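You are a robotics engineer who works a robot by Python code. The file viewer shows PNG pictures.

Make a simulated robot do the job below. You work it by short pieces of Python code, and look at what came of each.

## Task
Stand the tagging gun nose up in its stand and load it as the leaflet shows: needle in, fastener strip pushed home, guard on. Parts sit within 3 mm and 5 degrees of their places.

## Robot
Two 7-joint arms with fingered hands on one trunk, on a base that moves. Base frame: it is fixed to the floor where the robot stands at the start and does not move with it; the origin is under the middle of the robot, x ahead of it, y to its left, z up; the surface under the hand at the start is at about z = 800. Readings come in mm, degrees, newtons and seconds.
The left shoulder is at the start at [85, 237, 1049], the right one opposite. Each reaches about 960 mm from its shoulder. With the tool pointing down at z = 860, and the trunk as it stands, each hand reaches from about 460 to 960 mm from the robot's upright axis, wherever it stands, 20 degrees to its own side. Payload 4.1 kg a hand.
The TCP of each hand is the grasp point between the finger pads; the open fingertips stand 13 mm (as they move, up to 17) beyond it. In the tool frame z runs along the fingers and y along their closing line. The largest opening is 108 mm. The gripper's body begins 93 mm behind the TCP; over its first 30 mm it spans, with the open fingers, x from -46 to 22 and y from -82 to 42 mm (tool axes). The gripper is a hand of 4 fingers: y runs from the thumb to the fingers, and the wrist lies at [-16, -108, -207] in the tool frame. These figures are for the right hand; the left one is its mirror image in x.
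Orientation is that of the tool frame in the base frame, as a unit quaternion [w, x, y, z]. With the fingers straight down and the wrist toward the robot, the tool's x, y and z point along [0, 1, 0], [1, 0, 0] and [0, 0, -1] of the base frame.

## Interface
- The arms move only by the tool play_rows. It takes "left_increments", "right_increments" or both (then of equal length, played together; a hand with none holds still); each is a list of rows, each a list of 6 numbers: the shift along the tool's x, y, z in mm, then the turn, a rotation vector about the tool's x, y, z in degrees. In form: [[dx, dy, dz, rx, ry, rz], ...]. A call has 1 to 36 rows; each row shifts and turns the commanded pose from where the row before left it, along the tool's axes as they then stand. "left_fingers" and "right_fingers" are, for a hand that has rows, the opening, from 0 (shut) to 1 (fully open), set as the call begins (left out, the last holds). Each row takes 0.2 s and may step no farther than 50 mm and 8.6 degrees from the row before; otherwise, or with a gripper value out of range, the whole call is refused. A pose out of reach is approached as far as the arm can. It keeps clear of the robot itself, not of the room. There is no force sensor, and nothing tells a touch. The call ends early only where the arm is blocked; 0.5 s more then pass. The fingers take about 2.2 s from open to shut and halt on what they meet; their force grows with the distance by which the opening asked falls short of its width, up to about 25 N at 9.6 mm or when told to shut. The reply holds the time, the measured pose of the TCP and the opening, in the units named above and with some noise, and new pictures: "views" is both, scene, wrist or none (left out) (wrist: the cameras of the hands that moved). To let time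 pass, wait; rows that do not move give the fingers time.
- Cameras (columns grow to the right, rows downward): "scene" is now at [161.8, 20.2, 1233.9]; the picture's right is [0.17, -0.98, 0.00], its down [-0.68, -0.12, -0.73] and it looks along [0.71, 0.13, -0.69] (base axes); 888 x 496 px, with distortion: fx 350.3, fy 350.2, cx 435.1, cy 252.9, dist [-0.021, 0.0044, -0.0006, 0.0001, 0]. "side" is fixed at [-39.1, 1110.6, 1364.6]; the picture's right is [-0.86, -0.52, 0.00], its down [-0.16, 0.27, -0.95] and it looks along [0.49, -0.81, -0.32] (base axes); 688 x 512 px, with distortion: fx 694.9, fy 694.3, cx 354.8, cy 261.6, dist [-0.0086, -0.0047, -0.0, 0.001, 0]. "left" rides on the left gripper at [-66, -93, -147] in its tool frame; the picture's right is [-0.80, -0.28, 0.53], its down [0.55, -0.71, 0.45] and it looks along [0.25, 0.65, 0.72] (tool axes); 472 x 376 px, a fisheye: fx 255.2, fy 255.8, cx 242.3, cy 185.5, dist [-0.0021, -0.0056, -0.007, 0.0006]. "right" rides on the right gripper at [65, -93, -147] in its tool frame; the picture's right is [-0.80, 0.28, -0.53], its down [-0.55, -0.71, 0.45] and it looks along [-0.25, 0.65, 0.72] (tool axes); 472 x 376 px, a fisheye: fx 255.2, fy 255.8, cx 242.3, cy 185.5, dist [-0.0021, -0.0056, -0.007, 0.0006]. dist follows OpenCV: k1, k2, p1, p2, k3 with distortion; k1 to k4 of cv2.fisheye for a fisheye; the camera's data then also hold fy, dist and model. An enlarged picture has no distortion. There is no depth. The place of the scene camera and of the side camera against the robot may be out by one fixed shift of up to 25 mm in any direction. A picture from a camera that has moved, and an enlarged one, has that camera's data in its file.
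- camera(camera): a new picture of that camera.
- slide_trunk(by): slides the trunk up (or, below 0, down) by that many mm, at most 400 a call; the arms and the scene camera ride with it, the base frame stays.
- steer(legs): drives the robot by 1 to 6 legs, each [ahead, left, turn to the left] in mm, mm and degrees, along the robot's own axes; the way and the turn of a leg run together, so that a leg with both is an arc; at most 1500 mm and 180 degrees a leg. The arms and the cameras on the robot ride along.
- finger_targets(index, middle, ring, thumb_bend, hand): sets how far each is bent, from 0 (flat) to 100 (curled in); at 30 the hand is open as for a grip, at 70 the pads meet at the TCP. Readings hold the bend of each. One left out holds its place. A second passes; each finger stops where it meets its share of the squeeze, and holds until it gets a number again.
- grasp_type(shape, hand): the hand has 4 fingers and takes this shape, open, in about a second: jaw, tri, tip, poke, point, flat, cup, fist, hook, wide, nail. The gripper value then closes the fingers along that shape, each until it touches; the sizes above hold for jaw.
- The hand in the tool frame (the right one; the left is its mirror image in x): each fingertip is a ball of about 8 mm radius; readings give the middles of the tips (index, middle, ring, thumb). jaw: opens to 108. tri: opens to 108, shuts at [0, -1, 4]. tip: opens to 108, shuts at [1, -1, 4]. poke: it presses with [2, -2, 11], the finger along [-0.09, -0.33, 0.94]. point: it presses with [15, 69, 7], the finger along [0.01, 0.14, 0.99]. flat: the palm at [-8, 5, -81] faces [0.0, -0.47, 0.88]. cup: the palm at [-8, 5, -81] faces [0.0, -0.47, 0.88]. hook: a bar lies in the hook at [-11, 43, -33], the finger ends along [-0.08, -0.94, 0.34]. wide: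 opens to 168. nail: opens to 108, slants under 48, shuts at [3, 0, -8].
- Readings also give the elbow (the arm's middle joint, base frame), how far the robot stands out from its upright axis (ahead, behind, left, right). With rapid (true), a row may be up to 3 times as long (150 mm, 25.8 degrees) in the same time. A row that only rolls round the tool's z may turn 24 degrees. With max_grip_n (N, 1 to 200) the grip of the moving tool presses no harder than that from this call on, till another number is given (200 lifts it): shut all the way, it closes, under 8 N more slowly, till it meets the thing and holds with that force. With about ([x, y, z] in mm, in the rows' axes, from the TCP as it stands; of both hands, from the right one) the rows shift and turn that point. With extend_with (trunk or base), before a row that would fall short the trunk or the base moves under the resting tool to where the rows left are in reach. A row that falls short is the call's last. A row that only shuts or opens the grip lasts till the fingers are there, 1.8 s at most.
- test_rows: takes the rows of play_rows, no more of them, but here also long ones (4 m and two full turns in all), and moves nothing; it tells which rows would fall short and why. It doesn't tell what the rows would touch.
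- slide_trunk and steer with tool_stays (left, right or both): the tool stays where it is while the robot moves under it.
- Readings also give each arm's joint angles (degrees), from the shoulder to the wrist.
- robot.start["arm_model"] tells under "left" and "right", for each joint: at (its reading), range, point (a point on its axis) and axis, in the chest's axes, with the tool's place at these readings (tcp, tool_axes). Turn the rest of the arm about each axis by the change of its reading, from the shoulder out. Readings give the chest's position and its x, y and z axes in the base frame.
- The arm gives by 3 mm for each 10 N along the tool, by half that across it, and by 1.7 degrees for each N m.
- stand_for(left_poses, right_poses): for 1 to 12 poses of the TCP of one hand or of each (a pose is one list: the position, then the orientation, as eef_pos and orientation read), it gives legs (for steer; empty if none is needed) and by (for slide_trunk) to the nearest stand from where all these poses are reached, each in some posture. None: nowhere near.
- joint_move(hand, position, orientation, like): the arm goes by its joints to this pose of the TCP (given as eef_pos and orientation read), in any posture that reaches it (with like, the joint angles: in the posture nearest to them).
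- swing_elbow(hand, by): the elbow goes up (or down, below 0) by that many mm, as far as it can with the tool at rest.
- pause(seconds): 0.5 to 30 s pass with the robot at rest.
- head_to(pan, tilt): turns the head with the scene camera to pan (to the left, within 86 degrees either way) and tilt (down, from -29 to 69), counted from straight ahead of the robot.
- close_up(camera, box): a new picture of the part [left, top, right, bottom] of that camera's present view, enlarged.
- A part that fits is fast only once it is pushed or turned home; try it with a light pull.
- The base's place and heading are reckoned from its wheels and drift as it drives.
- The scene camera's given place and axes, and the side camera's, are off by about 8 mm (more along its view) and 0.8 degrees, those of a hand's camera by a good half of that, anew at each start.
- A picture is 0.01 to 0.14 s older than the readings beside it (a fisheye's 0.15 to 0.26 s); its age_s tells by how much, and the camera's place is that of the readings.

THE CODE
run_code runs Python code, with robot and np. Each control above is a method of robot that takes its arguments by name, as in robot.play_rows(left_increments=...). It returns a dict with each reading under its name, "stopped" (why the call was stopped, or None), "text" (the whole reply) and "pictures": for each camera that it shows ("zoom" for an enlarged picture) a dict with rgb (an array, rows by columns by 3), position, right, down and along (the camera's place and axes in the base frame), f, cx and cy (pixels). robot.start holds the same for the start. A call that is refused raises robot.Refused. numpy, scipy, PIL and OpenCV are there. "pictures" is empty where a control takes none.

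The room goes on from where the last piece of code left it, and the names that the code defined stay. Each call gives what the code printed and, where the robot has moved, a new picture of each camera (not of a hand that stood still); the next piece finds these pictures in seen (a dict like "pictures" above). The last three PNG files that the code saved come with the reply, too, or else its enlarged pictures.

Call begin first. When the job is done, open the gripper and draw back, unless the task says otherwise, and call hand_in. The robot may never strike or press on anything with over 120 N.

Request:
begin()

```text
The code runs in /workdir/runs/start0.
t: 0.0
left_eef_pos: [549.6, 391.8, 1044.5]
left_orientation: [0.0, 0.707, 0.707, -0.002]
left_grip_width: 107.6
left_shape: jaw
left_bend: [30.0, 30.0, 30.0, 30.0]
left_fingertips: [[-8.7, 60.9, 4.0], [9.5, 62.2, 4.0], [28.5, 61.4, 0.4], [7.4, -61.1, 2.5]]
left_joint angles: [44.3, 81.5, -6.9, 126.7, 79.7, -96.3, 49.5]
left_elbow: [225.7, 594.6, 1054.4]
right_eef_pos: [656.8, -115.5, 1038.1]
right_orientation: [0.0, 0.707, 0.707, -0.001]
right_grip_width: 107.6
right_shape: jaw
right_bend: [30.0, 30.0, 30.0, 30.0]
right_fingertips: [[8.0, 60.8, 4.7], [-10.0, 61.8, 3.7], [-28.1, 61.8, -0.2], [-7.4, -61.4, 2.4]]
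right_joint angles: [92.2, 54.1, -55.7, 91.7, -108.5, 90.6, -125.0]
right_elbow: [414.4, -424.8, 1155.1]
trunk travel left (down, up): [-550.0, 390.0]
robot x, y, heading: [0.3, -0.5, -0.3]
stands out: [739.0, 289.0, 675.0, 500.0]
chest position: [4.3, 1.4, 1042.9]
chest axes: [[1.0, 0.0, -0.004], [0.0, 1.0, -0.001], [0.004, 0.001, 1.0]]
head pan, tilt: [10.0, 43.3]
at 0 s; pictures: scene, right, left, side
```

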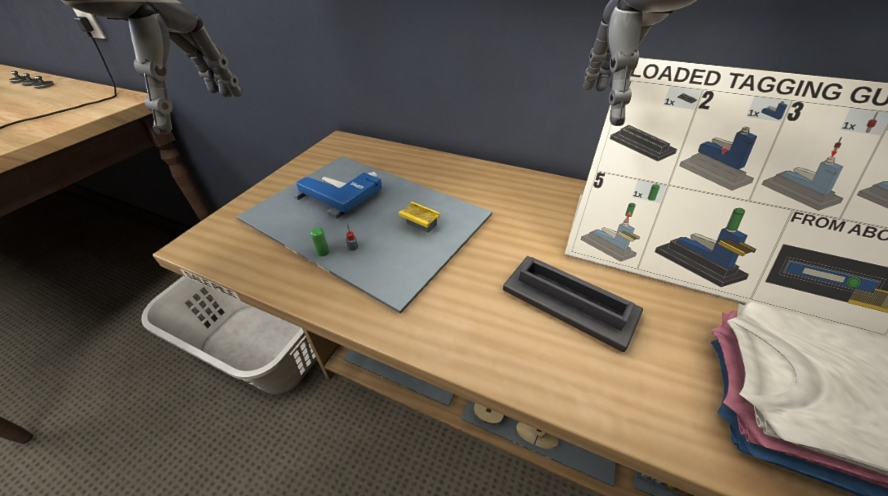

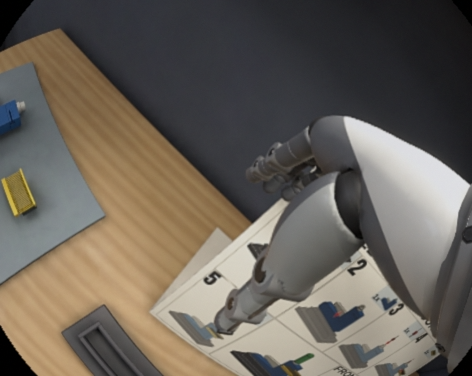

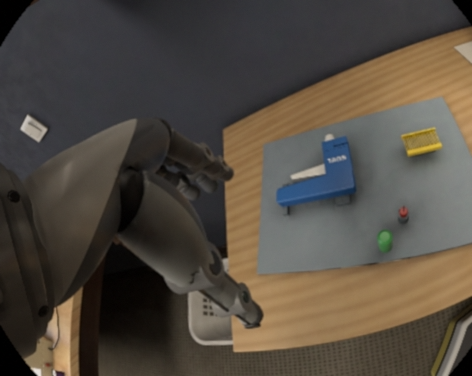

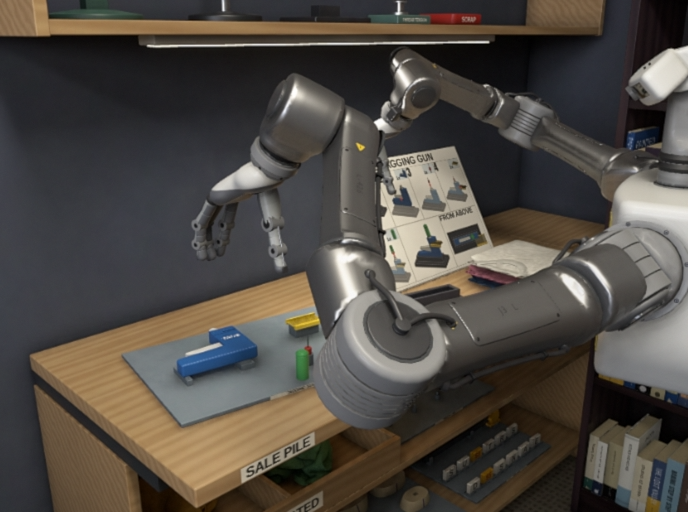

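```python
from PIL import Image
def save(p,name):
    Image.fromarray(p['rgb'] if isinstance(p,dict) else p).save(name)
print(robot.start.keys())
print(robot.start['arm_model'])
r=robot.close_up(camera='scene',box=[560,50,888,320]); print(r['text']); save(r['pictures']['zoom'],'a.png')
r=robot.close_up(camera='scene',box=[280,150,460,270]); save(r['pictures']['zoom'],'b.png')
r=robot.close_up(camera='side',box=[370,135,510,290]); save(r['pictures']['zoom'],'c.png')
print({k:v for k,v in r['pictures']['zoom'].items() if k!='rgb'})
```

```text
dict_keys(['stopped', 'text', 't', 'left_eef_pos', 'left_orientation', 'left_grip_width', 'left_shape', 'left_bend', 'left_fingertips', 'left_joint angles', 'left_elbow', 'right_eef_pos', 'right_orientation', 'right_grip_width', 'right_shape', 'right_bend', 'right_fingertips', 'right_joint angles', 'right_elbow', 'trunk travel left (down, up)', 'robot x, y, heading', 'stands out', 'chest position', 'chest axes', 'head pan, tilt', 'pictures', 'arm_model'])
{'left': {'at': [44.33, 81.48, -6.91, 126.74, 79.75, -96.29, 49.48], 'range': [[-66.0, 170.0], [-23.0, 147.0], [-147.0, 147.0], [2.0, 144.0], [-164.0, 164.0], [-115.0, 115.0], [-172.0, 172.0]], 'point': [[65.9, 164.6, 0.7], [81.0, 236.4, 6.8], [115.9, 345.8, 3.6], [221.8, 593.7, 14.2], [291.5, 533.5, 74.9], [431.1, 406.1, 212.4], [464.5, 406.2, 168.7]], 'axis': [[0.0012, -0.955, -0.2965], [0.7127, -0.2072, 0.6702], [-0.3032, -0.9525, 0.028], [0.5421, -0.1966, -0.817], [-0.4466, 0.7561, -0.4784], [-0.6039, -0.6492, -0.4624], [-0.6073, -0.0009, 0.7945]], 'slides': [False, False, False, False, False, False, False], 'tcp': [540.7, 390.2, 6.2], 'tool_axes': [[0.0, 1.0, 0.0011], [1.0, 0.0, 0.0069], [0.0069, 0.0011, -1.0]]}, 'right': {'at': [92.18, 54.14, -55.7, 91.73, -108.52, 90.59, -124.98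], 'range': [[-66.0, 170.0], [-23.0, 147.0], [-147.0, 147.0], [2.0, 144.0], [-164.0, 164.0], [-115.0, 115.0], [-172.0, 172.0]], 'point': [[65.9, -166.7, 0.4], [87.5, -233.6, 22.0], [179.1, -298.6, 46.0], [407.9, -424.9, 113.6], [480.9, -355.4, 158.3], [539.3, -134.2, 206.1], [572.7, -134.1, 162.4]], 'axis': [[-0.0012, -0.9556, 0.2946], [0.0419, -0.2943, -0.9548], [0.7977, -0.5655, 0.2093], [-0.3736, -0.1911, 0.9077], [0.449, 0.819, 0.3572], [-0.651, 0.5737, -0.4971], [0.6074, 0.0009, -0.7944]], 'slides': [False, False, False, False, False, False, False], 'tcp': [648.9, -117.7, -0.1], 'tool_axes': [[-0.0002, 1.0, 0.0011], [1.0, 0.0002, 0.007], [0.007, 0.0011, -1.0]]}}
1.80 times; it has an f, cx and cy of its own
{'position': array([ -39.1, 1110.6, 1364.6]), 'right': array([-0.8571, -0.5152,  0.    ]), 'down': array([-0.1625,  0.2703, -0.949 ]), 'along': array([ 0.4889, -0.8133, -0.3154]), 'f': 2283.1, 'cx': 64.0, 'cy': 416.3, 'age_s': 0.118}
at 0 s; pictures: a.png, b.png, c.png
```

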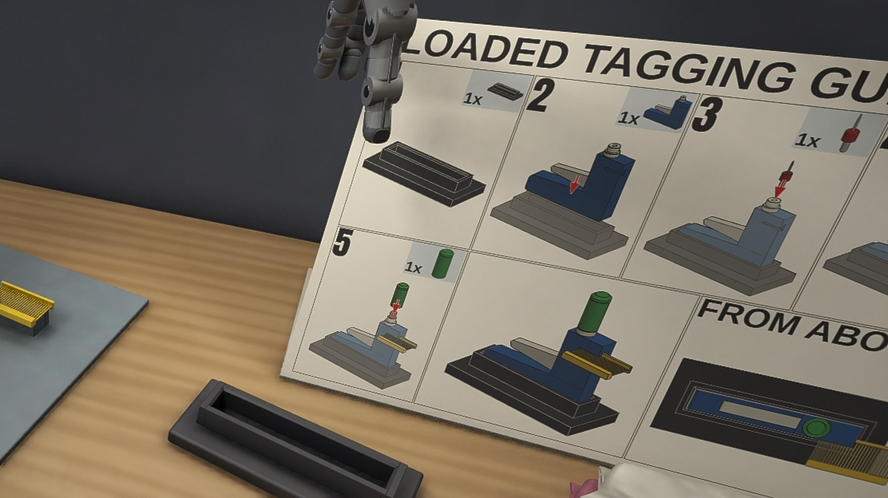

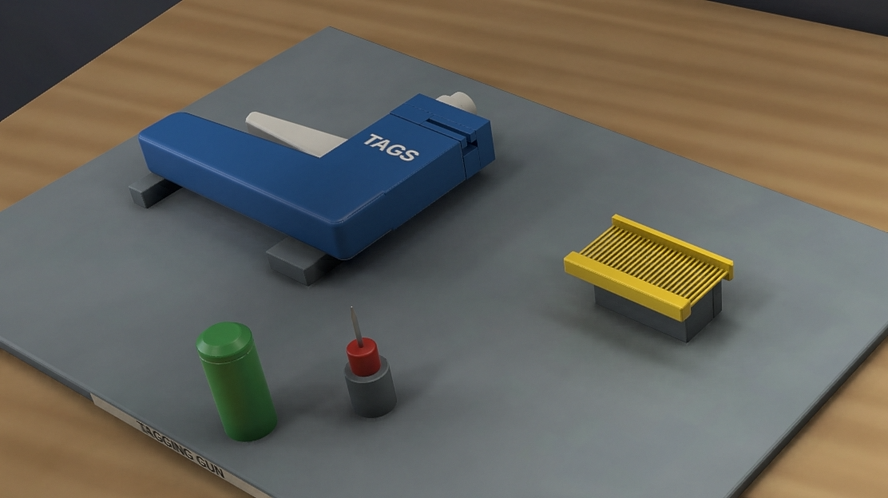

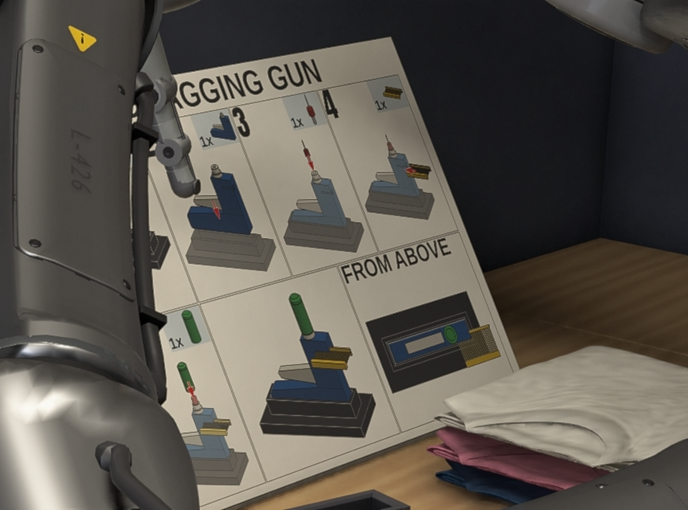

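```python
S0=robot.start['pictures']
r=robot.head_to(pan=-22,tilt=33); save(r['pictures']['scene'],'a.png'); print(r['text'])
```

```text
t: 1.4
left_eef_pos: [550.0, 391.5, 1044.3]
left_orientation: [0.0, 0.707, 0.707, -0.002]
left_grip_width: 107.6
left_shape: jaw
left_bend: [30.0, 30.0, 30.0, 30.0]
left_fingertips: [[-8.7, 60.9, 4.0], [9.5, 62.2, 4.0], [28.5, 61.4, 0.4], [7.4, -61.1, 2.5]]
left_joint angles: [44.4, 81.4, -7.0, 126.6, 79.8, -96.3, 49.5]
left_elbow: [226.3, 594.7, 1056.4]
right_eef_pos: [657.2, -115.7, 1038.3]
right_orientation: [0.0, 0.707, 0.707, -0.001]
right_grip_width: 107.6
right_shape: jaw
right_bend: [30.0, 30.0, 30.0, 30.0]
right_fingertips: [[8.0, 60.8, 4.7], [-10.0, 61.8, 3.7], [-28.1, 61.8, -0.2], [-7.4, -61.4, 2.4]]
right_joint angles: [92.2, 54.1, -55.7, 91.6, -108.5, 90.6, -125.1]
right_elbow: [413.2, -422.7, 1154.0]
trunk travel left (down, up): [-550.0, 390.0]
robot x, y, heading: [0.3, -0.5, -0.3]
stands out: [739.0, 289.0, 675.0, 500.0]
chest position: [4.3, 1.4, 1042.9]
chest axes: [[1.0, 0.0, -0.004], [0.0, 1.0, -0.001], [0.004, 0.001, 1.0]]
head pan, tilt: [-22.0, 33.0]
at 1 s; pictures: scene, side, a.png
```

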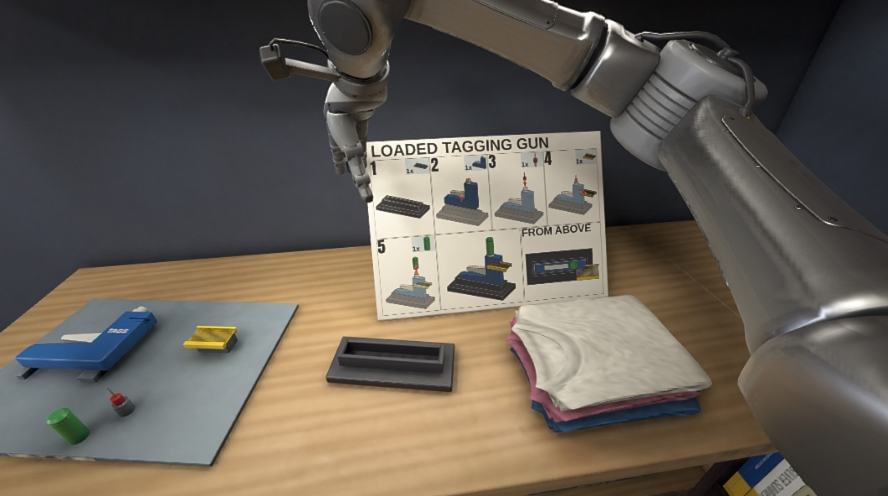

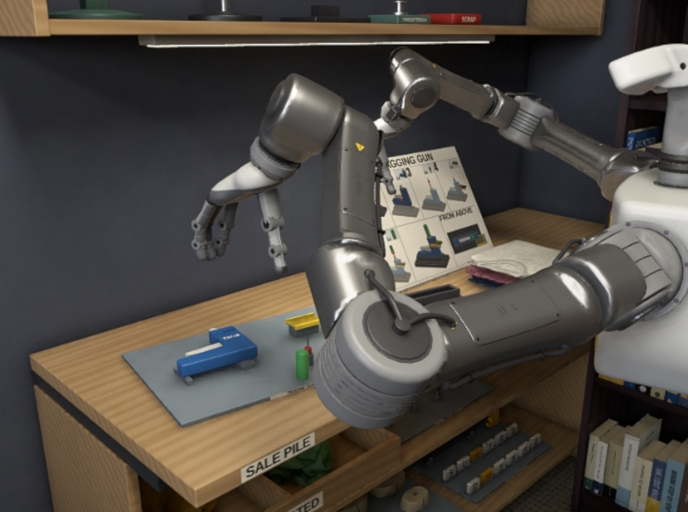

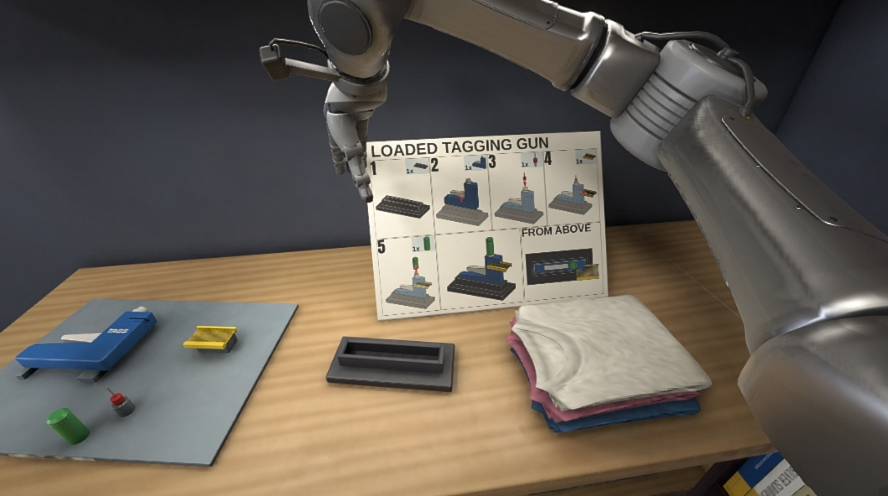

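```python
def zoom(cam,box,name=None):
    r=robot.close_up(camera=cam,box=[float(b) for b in box]); p=r['pictures']['zoom']
    if name: save(p,name)
    return p
z=zoom('scene',[485,145,620,225],'a.png')
z=zoom('scene',[430,225,610,315],'b.png')
z=zoom('scene',[370,145,500,230],'c.png')
```

```text
at 1 s; pictures: a.png, b.png, c.png
```

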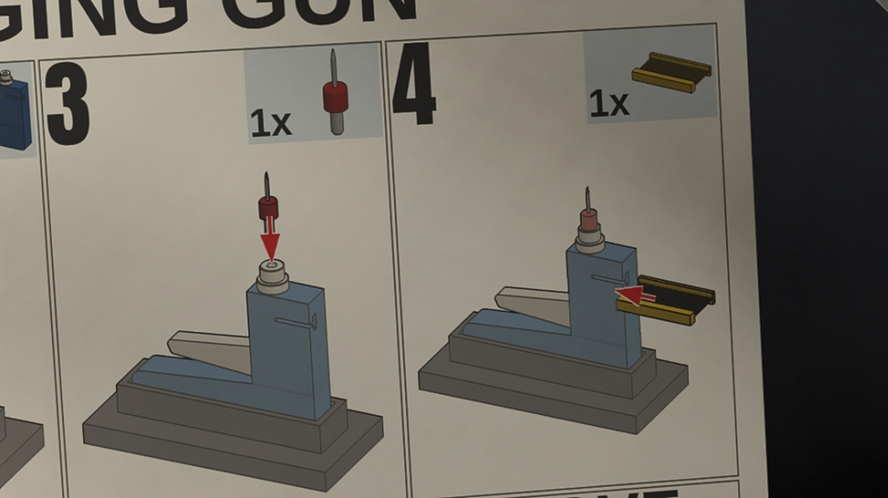

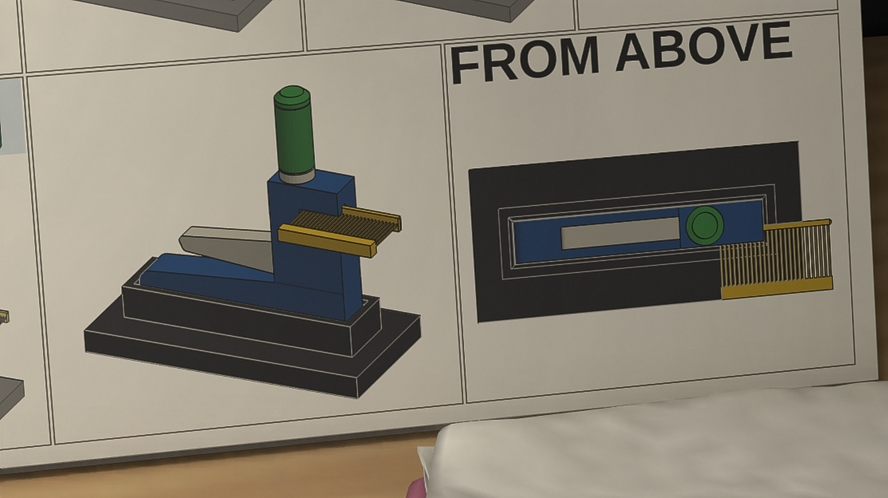

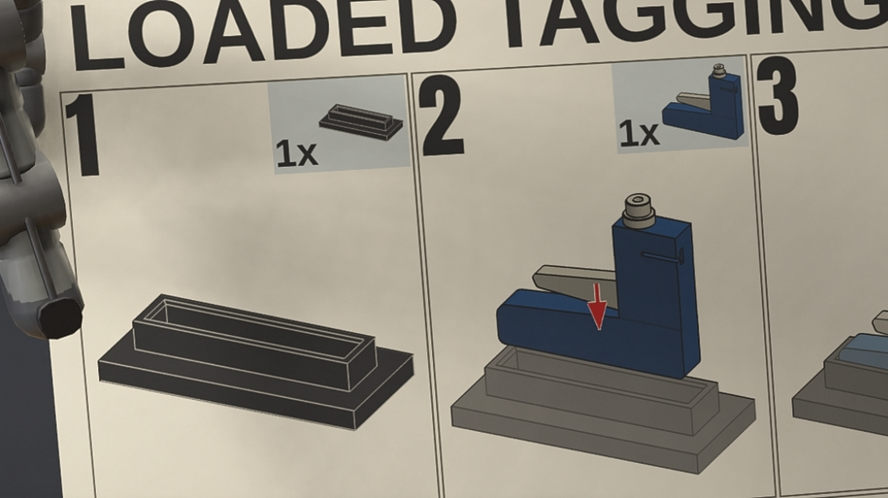

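```python
z=zoom('scene',[320,325,465,400],'a.png')
z=zoom('scene',[545,170,605,220],'b.png')
z=zoom('scene',[520,240,605,292],'c.png')
```

```text
at 1 s; pictures: a.png, b.png, c.png
```

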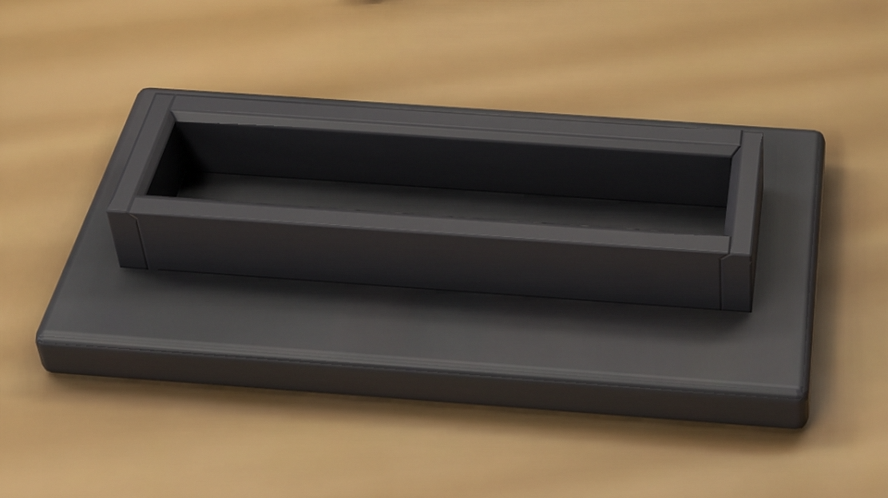

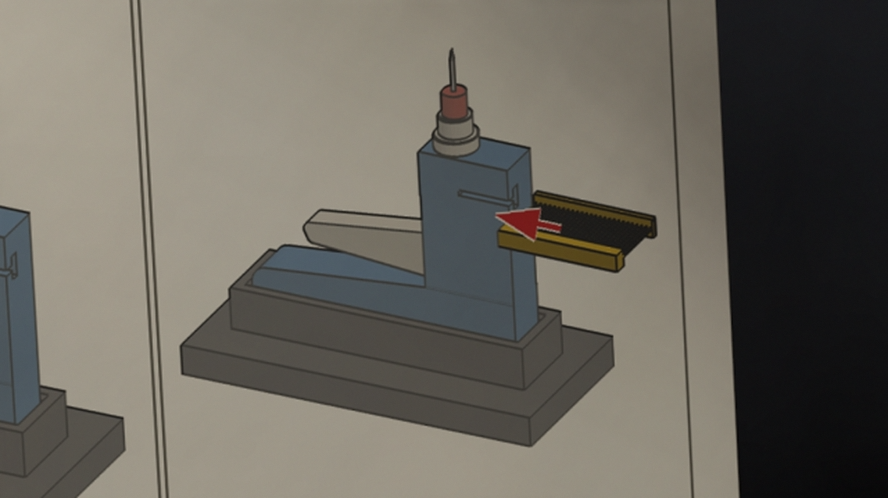

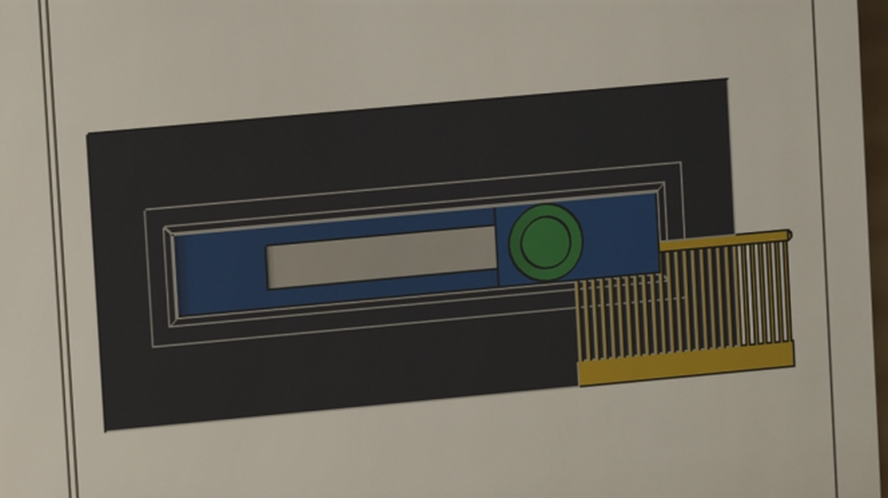

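```python
z=zoom('left',[265,120,375,220],'a.png');print({k:v for k,v in z.items() if k!='rgb'})
z=zoom('left',[365,110,465,265],'b.png')
z=zoom('side',[160,300,330,400],'c.png')
print({k:v for k,v in S0['left'].items() if k!='rgb'})
print({k:v for k,v in S0['scene'].items() if k!='rgb'})
print({k:v for k,v in seen['scene'].items() if k!='rgb'})
```

```text
{'position': array([ 456.8,  326.4, 1191.5]), 'right': array([-0.283 , -0.7989, -0.5308]), 'down': array([-0.7075,  0.5475, -0.4469]), 'along': array([ 0.6477,  0.249 , -0.7201]), 'f': 944.9, 'cx': -84.5, 'cy': 301.8, 'age_s': 0.25}
{'position': array([ 457.1,  326.8, 1192. ]), 'right': array([-0.2847, -0.7985, -0.5304]), 'down': array([-0.7064,  0.5488, -0.447 ]), 'along': array([ 0.648 ,  0.2474, -0.7203]), 'f': 255.2, 'cx': 242.3, 'cy': 185.5, 'fy': 255.8, 'dist': array([-0.0021, -0.0056, -0.007 ,  0.0006]), 'model': 'fisheye', 'age_s': 0.242}
{'position': array([ 161.8,   20.2, 1233.9]), 'right': array([ 1.745e-01, -9.847e-01,  3.000e-04]), 'down': array([-0.6778, -0.1203, -0.7253]), 'along': array([ 0.7142,  0.1264, -0.6884]), 'f': 350.3, 'cx': 435.1, 'cy': 252.9, 'fy': 350.2, 'dist': array([-0.021 ,  0.0044, -0.0006,  0.0001,  0.    ]), 'model': 'radial', 'age_s': 0.035}
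{'position': array([ 165.1,  -43.3, 1254.3]), 'right': array([-0.3748, -0.9271,  0.0024]), 'down': array([-0.5089,  0.2036, -0.8364]), 'along': array([ 0.7749, -0.3147, -0.5481]), 'f': 350.3, 'cx': 435.1, 'cy': 252.9, 'fy': 350.2, 'dist': array([-0.021 ,  0.0044, -0.0006,  0.0001,  0.    ]), 'model': 'radial', 'age_s': 0.043}
at 1 s; pictures: a.png, b.png, c.png
```

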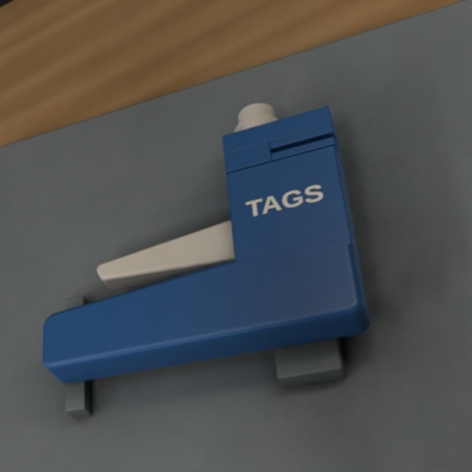

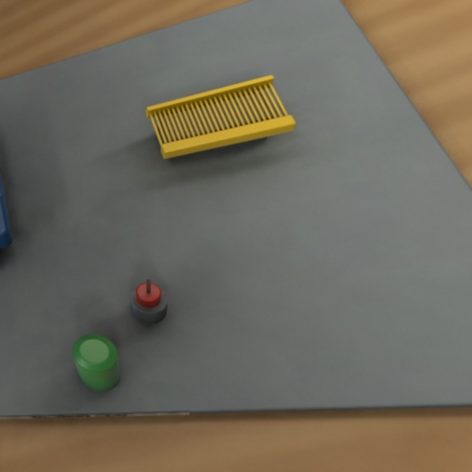

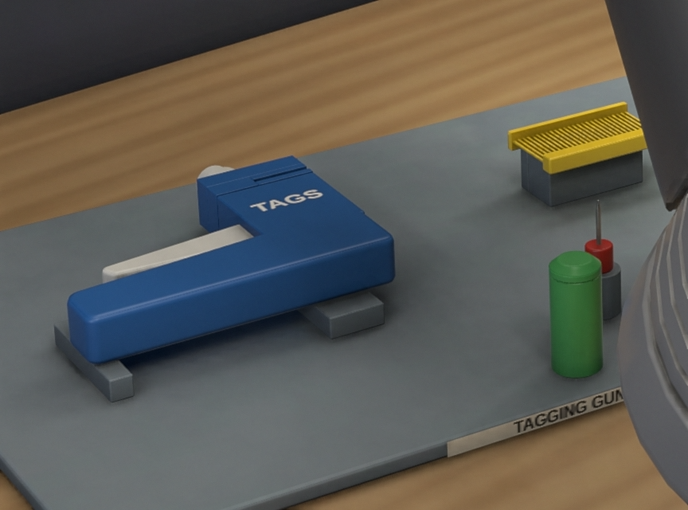

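```python
import cv2, time
from scipy.spatial.transform import Rotation as Rot
from scipy.optimize import least_squares
np.set_printoptions(precision=2,suppress=True,linewidth=160)
def camR(p): 
    M=np.array([p['right'],p['down'],p['along']],float).T
    u,s,vt=np.linalg.svd(M); return u@vt
def normpix(p,uv):
    uv=np.array(uv,float).reshape(-1,1,2)
    K=np.array([[p['f'],0,p['cx']],[0,p.get('fy',p['f']),p['cy']],[0,0,1]],float)
    m=p.get('model')
    if m=='fisheye': n=cv2.fisheye.undistortPoints(uv,K,np.array(p['dist'],float))
    elif m=='radial': n=cv2.undistortPoints(uv,K,np.array(p['dist'],float))
    else: n=(uv-np.array([p['cx'],p['cy']]))/p['f']
    n=n.reshape(-1,2); return np.c_[n,np.ones(len(n))]
def ray(p,uv):
    d=(camR(p)@normpix(p,uv).T).T; d/=np.linalg.norm(d,axis=1)[:,None]
    return np.array(p['position'],float),d[0]
def onz(p,uv,z):
    o,d=ray(p,uv); return o+d*(z-o[2])/d[2]
def proj(p,X):
    X=np.array(X,float).reshape(-1,3); c=(X-p['position'])@camR(p)
    K=np.array([[p['f'],0,p['cx']],[0,p.get('fy',p['f']),p['cy']],[0,0,1]],float)
    m=p.get('model')
    if m=='fisheye': return cv2.fisheye.projectPoints(c.reshape(-1,1,3),np.zeros(3),np.zeros(3),K,np.array(p['dist'],float))[0].reshape(-1,2)
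    if m=='radial': return cv2.projectPoints(c.reshape(-1,1,3),np.zeros(3),np.zeros(3),K,np.array(p['dist'],float))[0].reshape(-1,2)
    return c[:,:2]/c[:,2:]*p['f']+np.array([p['cx'],p['cy']])
def tri(obs):
    A=np.zeros((3,3));b=np.zeros(3);rs=[]
    for p,uv in obs:
        o,d=ray(p,uv);P=np.eye(3)-np.outer(d,d);A+=P;b+=P@o;rs.append((o,P))
    X=np.linalg.solve(A,b); return X,[round(float(np.linalg.norm(P@(X-o))),2) for o,P in rs]
sc=S0['scene'];lf=S0['left'];sd=S0['side'];rt=S0['right'];sc2=seen['scene']
print('mat corners')
print(tri([(sc,(491,213)),(lf,(443,97)),(rt,(104,215)),(sc2,(298,304))]))
print(tri([(sc,(342,156)),(lf,(264,145)),(rt,(33,63)),(sc2,(92,298))]))
print(tri([(sc,(238,216)),(lf,(258,274)),(sd,(181,425))]))
print('guard top',tri([(sc,(317,231)),(lf,(385,236)),(sd,(302,352)),(sc2,(58,413))]))
print('needle',tri([(sc,(350,233)),(lf,(404,210)),(sc2,(116,396))]))
print('nose',tri([(sc,(374,171)),(lf,(329,136)),(rt,(23,106)),(sc2,(140,308))]))
for n,uv in dict(a=(327,382),b=(453,391),c=(455,347)).items(): print(n,onz(sc2,uv,800))
for uv in [(153,257),(336,131),(560,447)]: print('table',onz(sc,uv,800))
for uv in [(378,320),(608,295),(368,142),(600,131)]: print('leaf',onz(sc2,uv,800))
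for uv in [(510,345),(553,432),(702,412)]: print('shirts',onz(sc2,uv,800))
```

```text
mat corners
(array([700.22,   9.63, 821.98]), [11.2, 15.32, 9.61, 6.92])
(array([862.34, 367.9 , 819.  ]), [13.92, 10.6, 19.11, 8.1])
(array([618.41, 488.46, 823.78]), [3.82, 9.97, 7.64])
guard top (array([550.67, 284.93, 872.1 ]), [3.99, 9.02, 5.62, 2.69])
needle (array([568.07, 238.94, 855.59]), [6.8, 8.94, 2.89])
nose (array([753.95, 252.64, 850.02]), [16.49, 12.29, 19.74, 6.01])
a [536.7  -17.72 800.  ]
b [ 451.51 -188.84  800.  ]
c [ 527.38 -227.    800.  ]
table [512.42 597.29 800.  ]
table [1060.58  466.92  800.  ]
table [319.51 -96.86 800.  ]
leaf [ 638.23 -122.92  800.  ]
leaf [ 534.77 -569.03  800.  ]
leaf [1783.22 -366.28  800.  ]
leaf [ 1551.19 -1517.95   800.  ]
shirts [ 496.48 -315.19  800.  ]
shirts [ 343.97 -286.63  800.  ]
shirts [ 287.08 -500.13  800.  ]
at 1 s; pictures: none, as the robot has not moved
```

```python
rs=[]
t0=time.time()
for i in range(6):
    r=robot.camera(camera='left')
    print(r.keys() if i==0 else '', r['text'][:200] if i==0 else '', r['pictures']['left']['position'], r['pictures']['left']['along']*100)
print(time.time()-t0)
for i in range(6):
    r=robot.pause(seconds=0.5); print(r['t'],r['left_eef_pos'],r['left_orientation'],r['right_eef_pos'],r['right_orientation'],r['chest position'],r['robot x, y, heading'])
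import os; print(os.cpu_count(), cv2.__version__, os.listdir('.'))
```

```text
dict_keys(['stopped', 'text', 'taken', 'pictures']) taken [ 456.8  326.4 1191.5] [ 64.77  24.9  -72.01]
  [ 456.8  326.4 1191.5] [ 64.77  24.9  -72.01]
  [ 456.8  326.4 1191.5] [ 64.77  24.9  -72.01]
  [ 456.8  326.4 1191.5] [ 64.77  24.9  -72.01]
  [ 456.8  326.4 1191.5] [ 64.77  24.9  -72.01]
  [ 456.8  326.4 1191.5] [ 64.77  24.9  -72.01]
4.82634711265564
1.9 [550.0, 391.6, 1044.3] [0.0, 0.707, 0.707, -0.002] [657.1, -115.7, 1038.3] [0.0, 0.707, 0.707, -0.001] [4.3, 1.4, 1042.9] [0.3, -0.5, -0.3]
2.4 [550.0, 391.6, 1044.3] [0.0, 0.707, 0.707, -0.002] [657.2, -115.7, 1038.3] [0.0, 0.707, 0.707, -0.001] [4.3, 1.4, 1042.9] [0.3, -0.5, -0.3]
2.9 [550.0, 391.6, 1044.3] [0.0, 0.707, 0.707, -0.002] [657.2, -115.7, 1038.3] [0.0, 0.707, 0.707, -0.001] [4.3, 1.4, 1042.9] [0.3, -0.5, -0.3]
3.4 [550.0, 391.6, 1044.3] [0.0, 0.707, 0.707, -0.002] [657.2, -115.7, 1038.3] [0.0, 0.707, 0.707, -0.001] [4.3, 1.4, 1042.9] [0.3, -0.5, -0.3]
3.9 [550.0, 391.6, 1044.3] [0.0, 0.707, 0.707, -0.002] [657.2, -115.7, 1038.3] [0.0, 0.707, 0.707, -0.001] [4.3, 1.4, 1042.9] [0.3, -0.5, -0.3]
4.4 [550.0, 391.6, 1044.3] [0.0, 0.707, 0.707, -0.002] [657.2, -115.7, 1038.3] [0.0, 0.707, 0.707, -0.001] [4.3, 1.4, 1042.9] [0.3, -0.5, -0.3]
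2 4.12.0 ['now.json', '.link', '.new', 'a.png', '.mark', 'c.png', '.shown', 'printed.txt', 'pics', 'b.png']
at 4 s; pictures: scene, side
```

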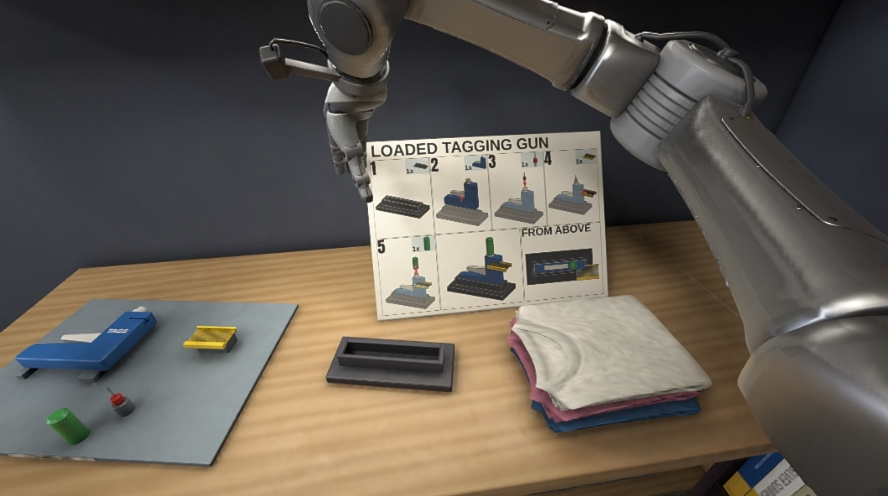

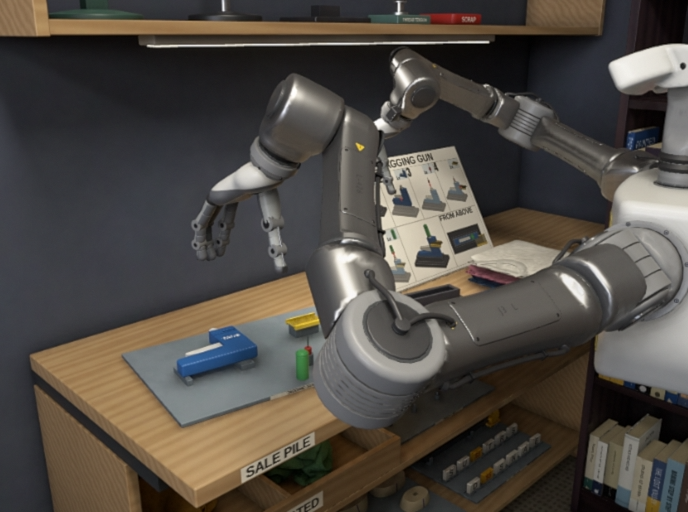

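```python
ST={}
def upd(r):
    for k,v in r.items():
        if k not in('pictures','text'): ST[k]=v
    if r.get('stopped'): print('STOPPED:',r['stopped'])
    return r
upd(robot.pause(seconds=0.5))
def q2R(q): return Rot.from_quat([q[1],q[2],q[3],q[0]]).as_matrix()
def R2q(R):
    q=Rot.from_matrix(R).as_quat(); return [float(q[3]),float(q[0]),float(q[1]),float(q[2])]
def pose(h): return np.array(ST[h+'_eef_pos'],float),q2R(ST[h+'_orientation'])
def rotv(v): return Rot.from_rotvec(np.radians(np.array(v,float))).as_matrix()
def logR(R): return np.degrees(Rot.from_matrix(R).as_rotvec())
def mkrows(p0,R0,p1,R1,step=30,astep=6,n=None):
    rv=logR(R0.T@R1); d=np.array(p1,float)-p0
    if n is None: n=max(1,int(np.ceil(max(np.linalg.norm(d)/step,np.linalg.norm(rv)/astep))))
    rows=[];R=R0.copy()
    for i in range(n):
        rows.append([float(x) for x in np.r_[R.T@d/n,rv/n]]); R=R@rotv(rv/n)
    return rows
def play(h,rows,fingers=None,**kw):
    for i in range(0,len(rows),36):
        a={h+'_increments':rows[i:i+36]}
        if fingers is not None: a[h+'_fingers']=float(fingers)
        r=upd(robot.play_rows(**a,**kw))
        if r['stopped']: print(r['text'][:400]); break
    return r
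def move(h,p1=None,R1=None,step=30,astep=6,fingers=None,quiet=False,**kw):
    p0,R0=pose(h)
    p1=p0 if p1 is None else np.array(p1,float); R1=R0 if R1 is None else R1
    r=play(h,mkrows(p0,R0,p1,R1,step,astep),fingers,**kw)
    p,R=pose(h)
    if not quiet: print(h,'at',p,'err',p-p1,'ang',logR(R@R1.T),'w',ST[h+'_grip_width'])
    return r
def rel(h,d,step=10,fingers=None,**kw):
    p0,R0=pose(h); return move(h,p0+np.array(d,float),R0,step=step,fingers=fingers,**kw)
def test(h,p1,R1):
    p0,R0=pose(h)
    r=robot.test_rows(**{h+'_increments':mkrows(p0,R0,np.array(p1,float),R1,50,8.5)}); return r['text']
RD=np.array([[0,1,0],[1,0,0],[0,0,-1]],float).T
print(test('right',[520,-115,1040],RD))
r=move('right',[520,-115,1040],RD)
print(ST)
```

```text
every row is in reach
right fingertips at the last pose, as now bent (base frame): [[580.0, -107.0, 1036.0], [581.0, -126.0, 1036.0], [581.0, -144.0, 1040.0], [458.0, -123.0, 1038.0]]
right at [ 519.2 -117.5 1040.4] err [-0.8 -2.5  0.4] ang [-0.08  0.08  0.  ] w 107.6
{'stopped': None, 't': 7.1, 'left_eef_pos': [549.4, 391.6, 1044.6], 'left_orientation': [0.0, 0.707, 0.707, -0.002], 'left_grip_width': 107.6, 'left_shape': 'jaw', 'left_bend': [30.0, 30.0, 30.0, 30.0], 'left_fingertips': [[-8.7, 60.9, 4.0], [9.5, 62.2, 4.0], [28.5, 61.4, 0.4], [7.4, -61.1, 2.5]], 'left_joint angles': [44.4, 81.4, -7.0, 126.7, 79.8, -96.3, 49.5], 'left_elbow': [224.8, 594.4, 1055.6], 'right_eef_pos': [519.2, -117.5, 1040.4], 'right_orientation': [0.0, 0.707, 0.707, -0.001], 'right_grip_width': 107.6, 'right_shape': 'jaw', 'right_bend': [30.0, 30.0, 30.0, 30.0], 'right_fingertips': [[8.0, 60.8, 4.7], [-10.0, 61.8, 3.7], [-28.1, 61.8, -0.2], [-7.4, -61.4, 2.4]], 'right_joint angles': [93.7, 60.9, -52.0, 116.0, -101.0, 98.9, -107.0], 'right_elbow':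 [384.2, -455.1, 1173.5], 'trunk travel left (down, up)': [-550.0, 390.0], 'robot x, y, heading': [0.3, -0.5, -0.3], 'stands out': [631.0, 289.0, 675.0, 529.0], 'chest position': [4.0, 1.4, 1042.9], 'chest axes': [[1.0, 0.0, -0.0036], [0.0, 1.0, -0.0009], [0.0036, 0.0009, 1.0]], 'head pan, tilt': [-22.0, 33.0], "right joints allow a turn about the tool's z of": [310.0, -50.0]}
at 7 s; pictures: scene, right, side
```

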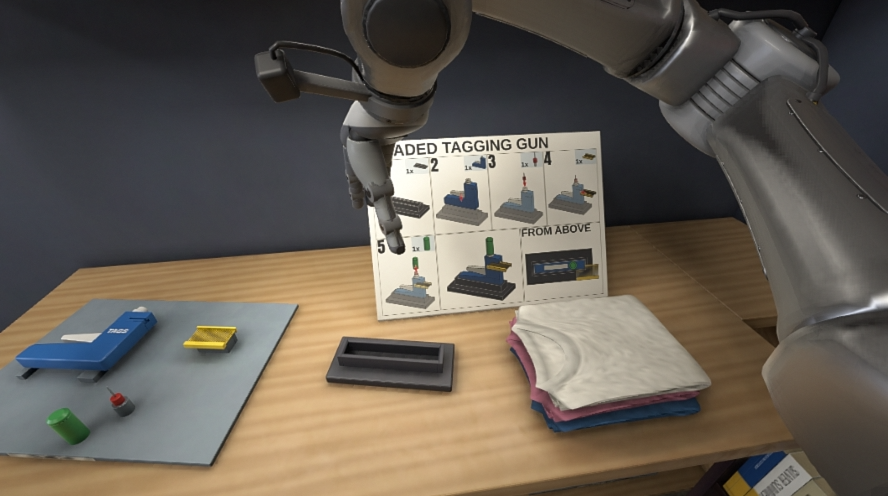

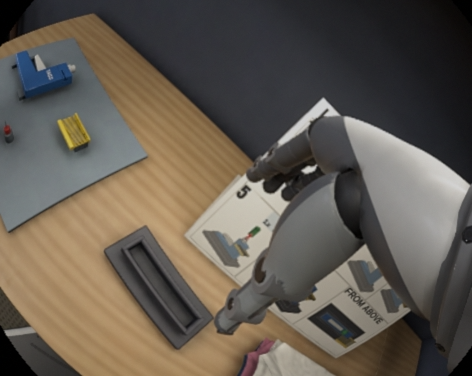

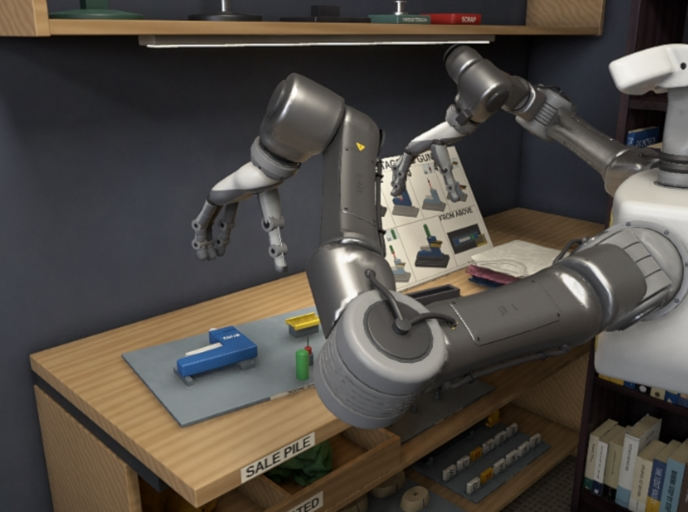

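```python
r=upd(robot.head_to(pan=-86,tilt=55)); save(r['pictures']['scene'],'a.png')
r=upd(robot.head_to(pan=86,tilt=55)); save(r['pictures']['scene'],'b.png')
r=upd(robot.head_to(pan=0,tilt=69)); save(r['pictures']['scene'],'c.png')
r=upd(robot.head_to(pan=0,tilt=38))
```

```text
at 15 s; pictures: scene, side, a.png, b.png, c.png
```

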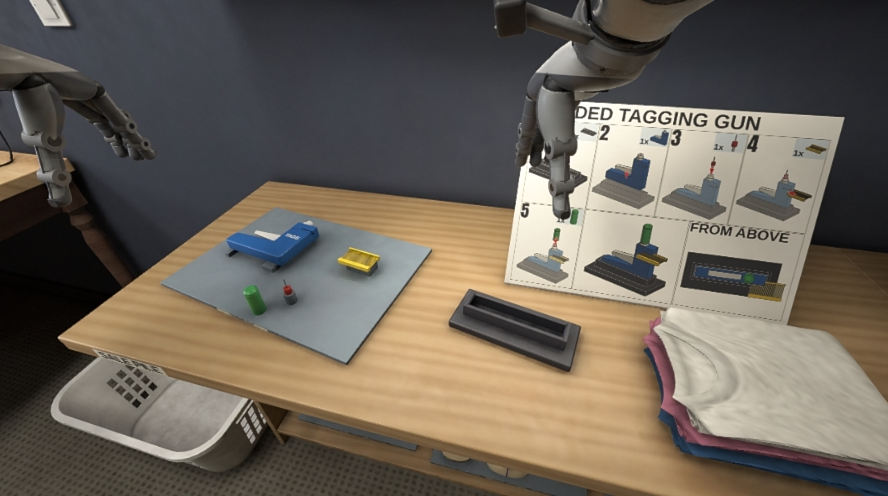

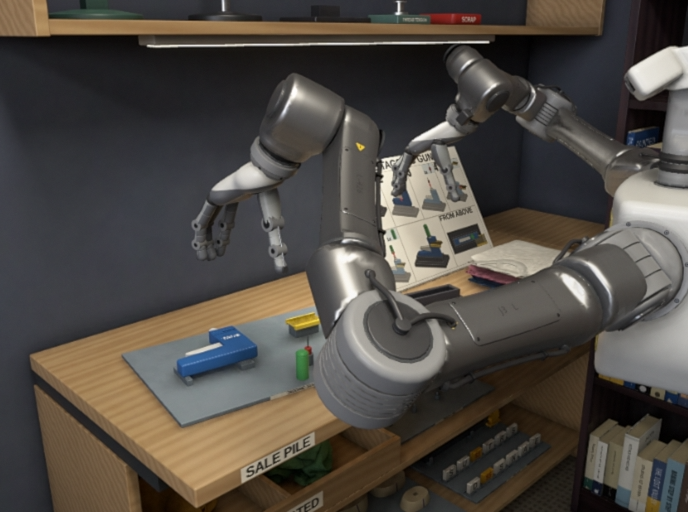

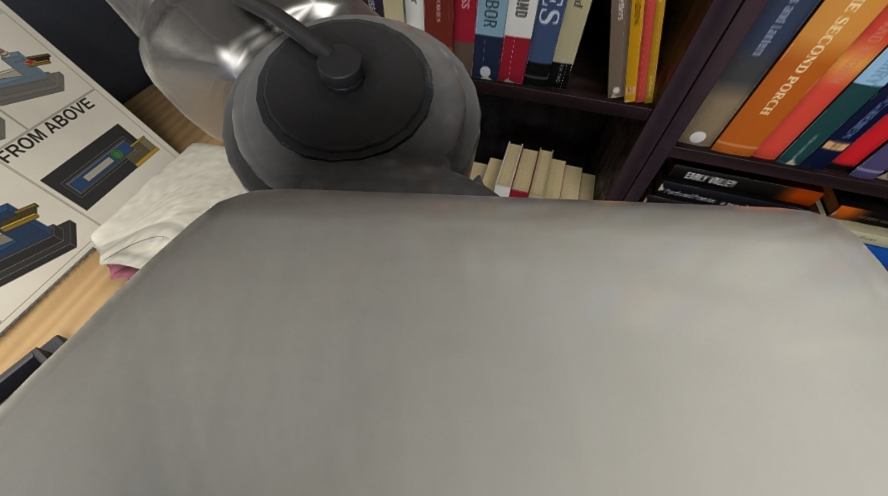

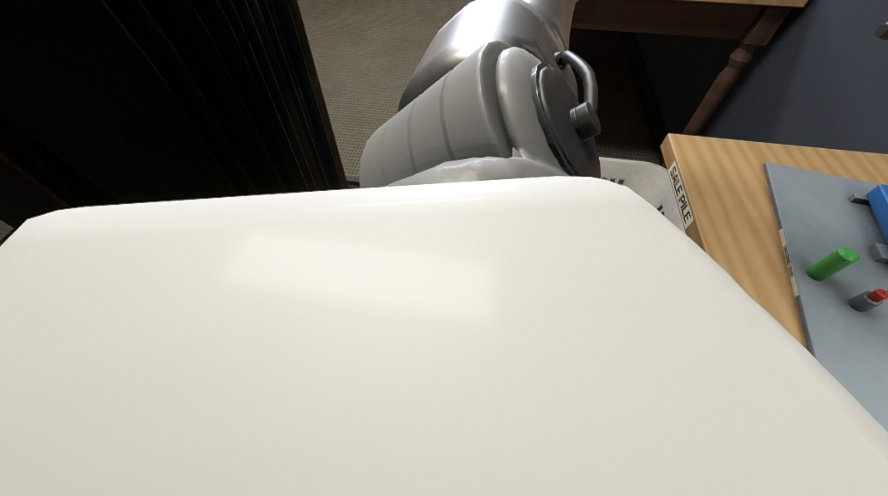

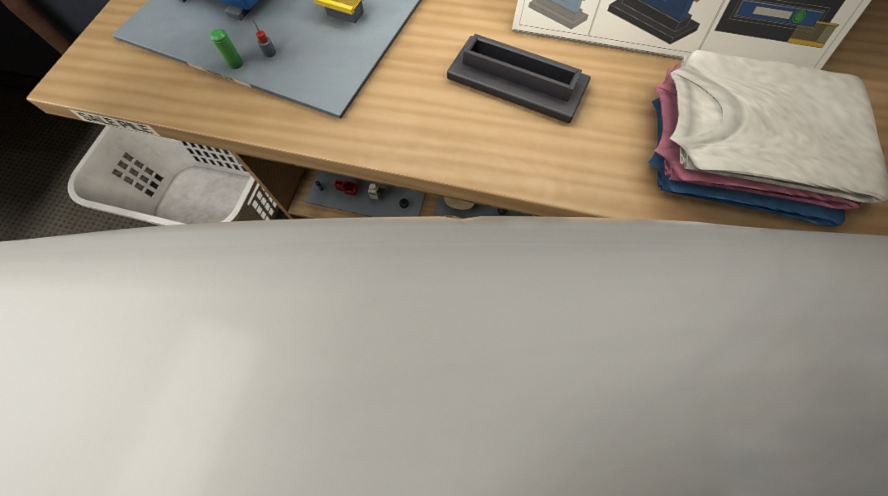

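```python
r=upd(robot.head_to(pan=-86,tilt=5)); PA=r['pictures']['scene']; save(PA,'a.png')
r=upd(robot.head_to(pan=86,tilt=15)); PB=r['pictures']['scene']; save((255*(PB['rgb']/255.)**0.6).astype(np.uint8),'b.png')
r=upd(robot.head_to(pan=-55,tilt=15)); PC=r['pictures']['scene']; save(PC,'c.png')
for p in (PA,PB,PC): print(p['position'],p['along'])
r=upd(robot.head_to(pan=0,tilt=38))
```

```text
[  63.8 -125.7 1316.3] [ 0.07 -0.99 -0.09]
[  63.9  128.6 1293.6] [ 0.07  0.96 -0.26]
[ 127.9 -103.4 1293.6] [ 0.55 -0.79 -0.26]
at 24 s; pictures: scene, side, a.png, b.png, c.png
```

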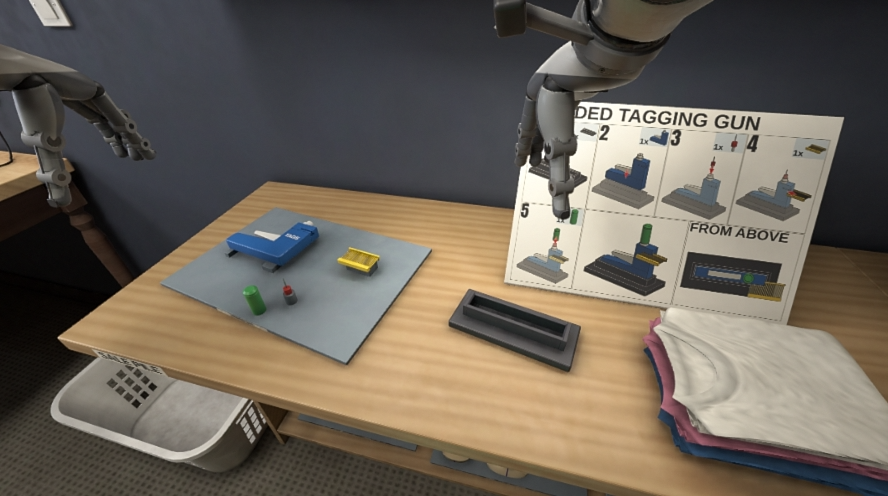

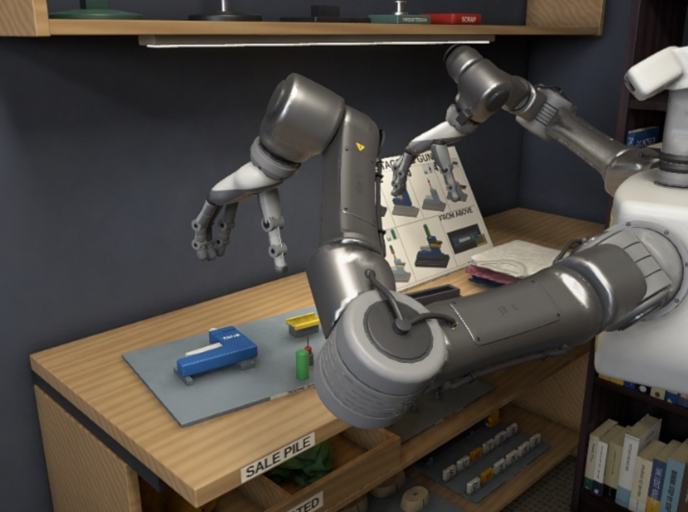

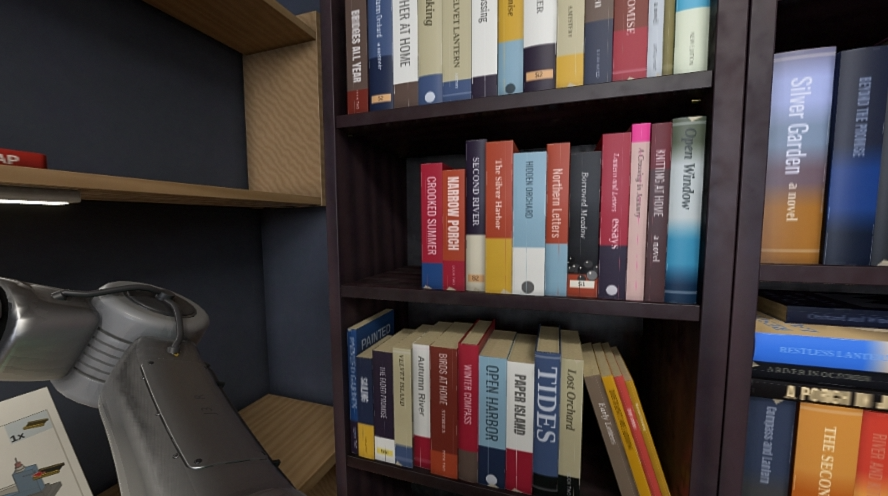

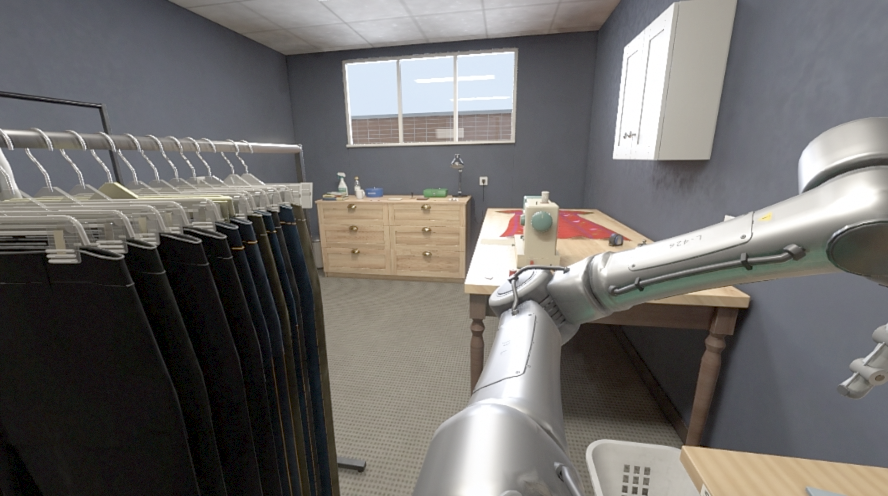

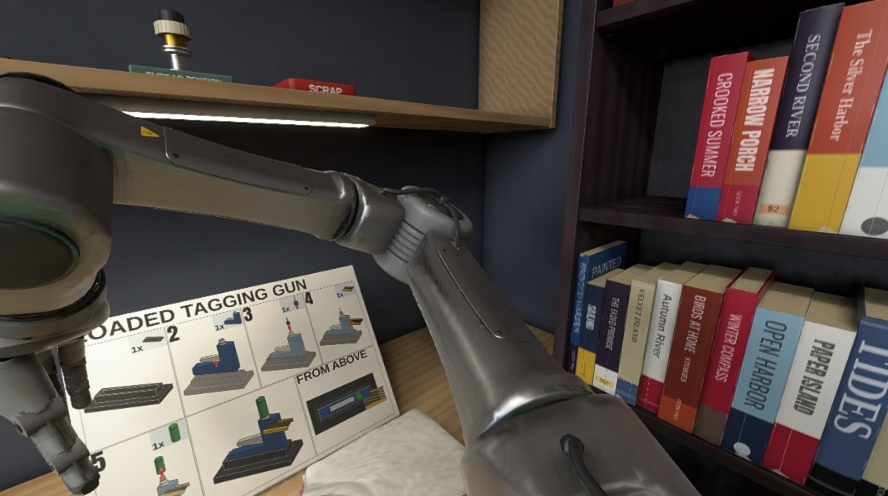

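```python
print('bookshelf corner',tri([(PA,(341,297)),(PC,(579,221))]))
print('book',tri([(PA,(421,163)),(PC,(711,56))]))
print('book',tri([(PA,(487,141)),(PC,(845,10))]))
print('light end',tri([(PA,(72,202)),(PC,(370,126)),(sd,(493,41))]))
print('shelf corner',tri([(PA,(326,206)),(PC,(555,128)),(sd,(604,35))]))
print('rack foot',onz(PB,(365,470),0))
print('wall-floor',onz(PB,(630,380),0),onz(PB,(690,445),0))
print('dresser',onz(PB,(327,277),0),onz(PB,(463,284),0))
sc3=seen['scene'] 
for uv in [(60,340),(270,181),(580,492),(888,252)]: print('table',onz(sc3,uv,810))
```

```text
bookshelf corner (array([ 244.43, -638.73, 1204.51]), [1.62, 1.62])
book (array([ 121.11, -628.08, 1403.02]), [2.64, 2.64])
book (array([  29.61, -602.89, 1424.49]), [0.25, 0.25])
light end (array([ 572.87, -547.33, 1343.29]), [1.3, 2.6, 1.3])
shelf corner (array([  415.54, -1025.17,  1360.46]), [1.77, 9.31, 8.46])
rack foot [-155.19 1348.49    0.  ]
wall-floor [1366.4  1864.24    0.  ] [1344.51 1362.51    0.  ]
dresser [-891.62 3963.98    0.  ] [ 610.35 3613.15    0.  ]
table [502.36 578.9  810.  ]
table [1036.8   449.17  810.  ]
table [ 302.06 -156.15  810.  ]
table [ 721.36 -932.55  810.  ]
at 24 s; pictures: none, as the robot has not moved
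```

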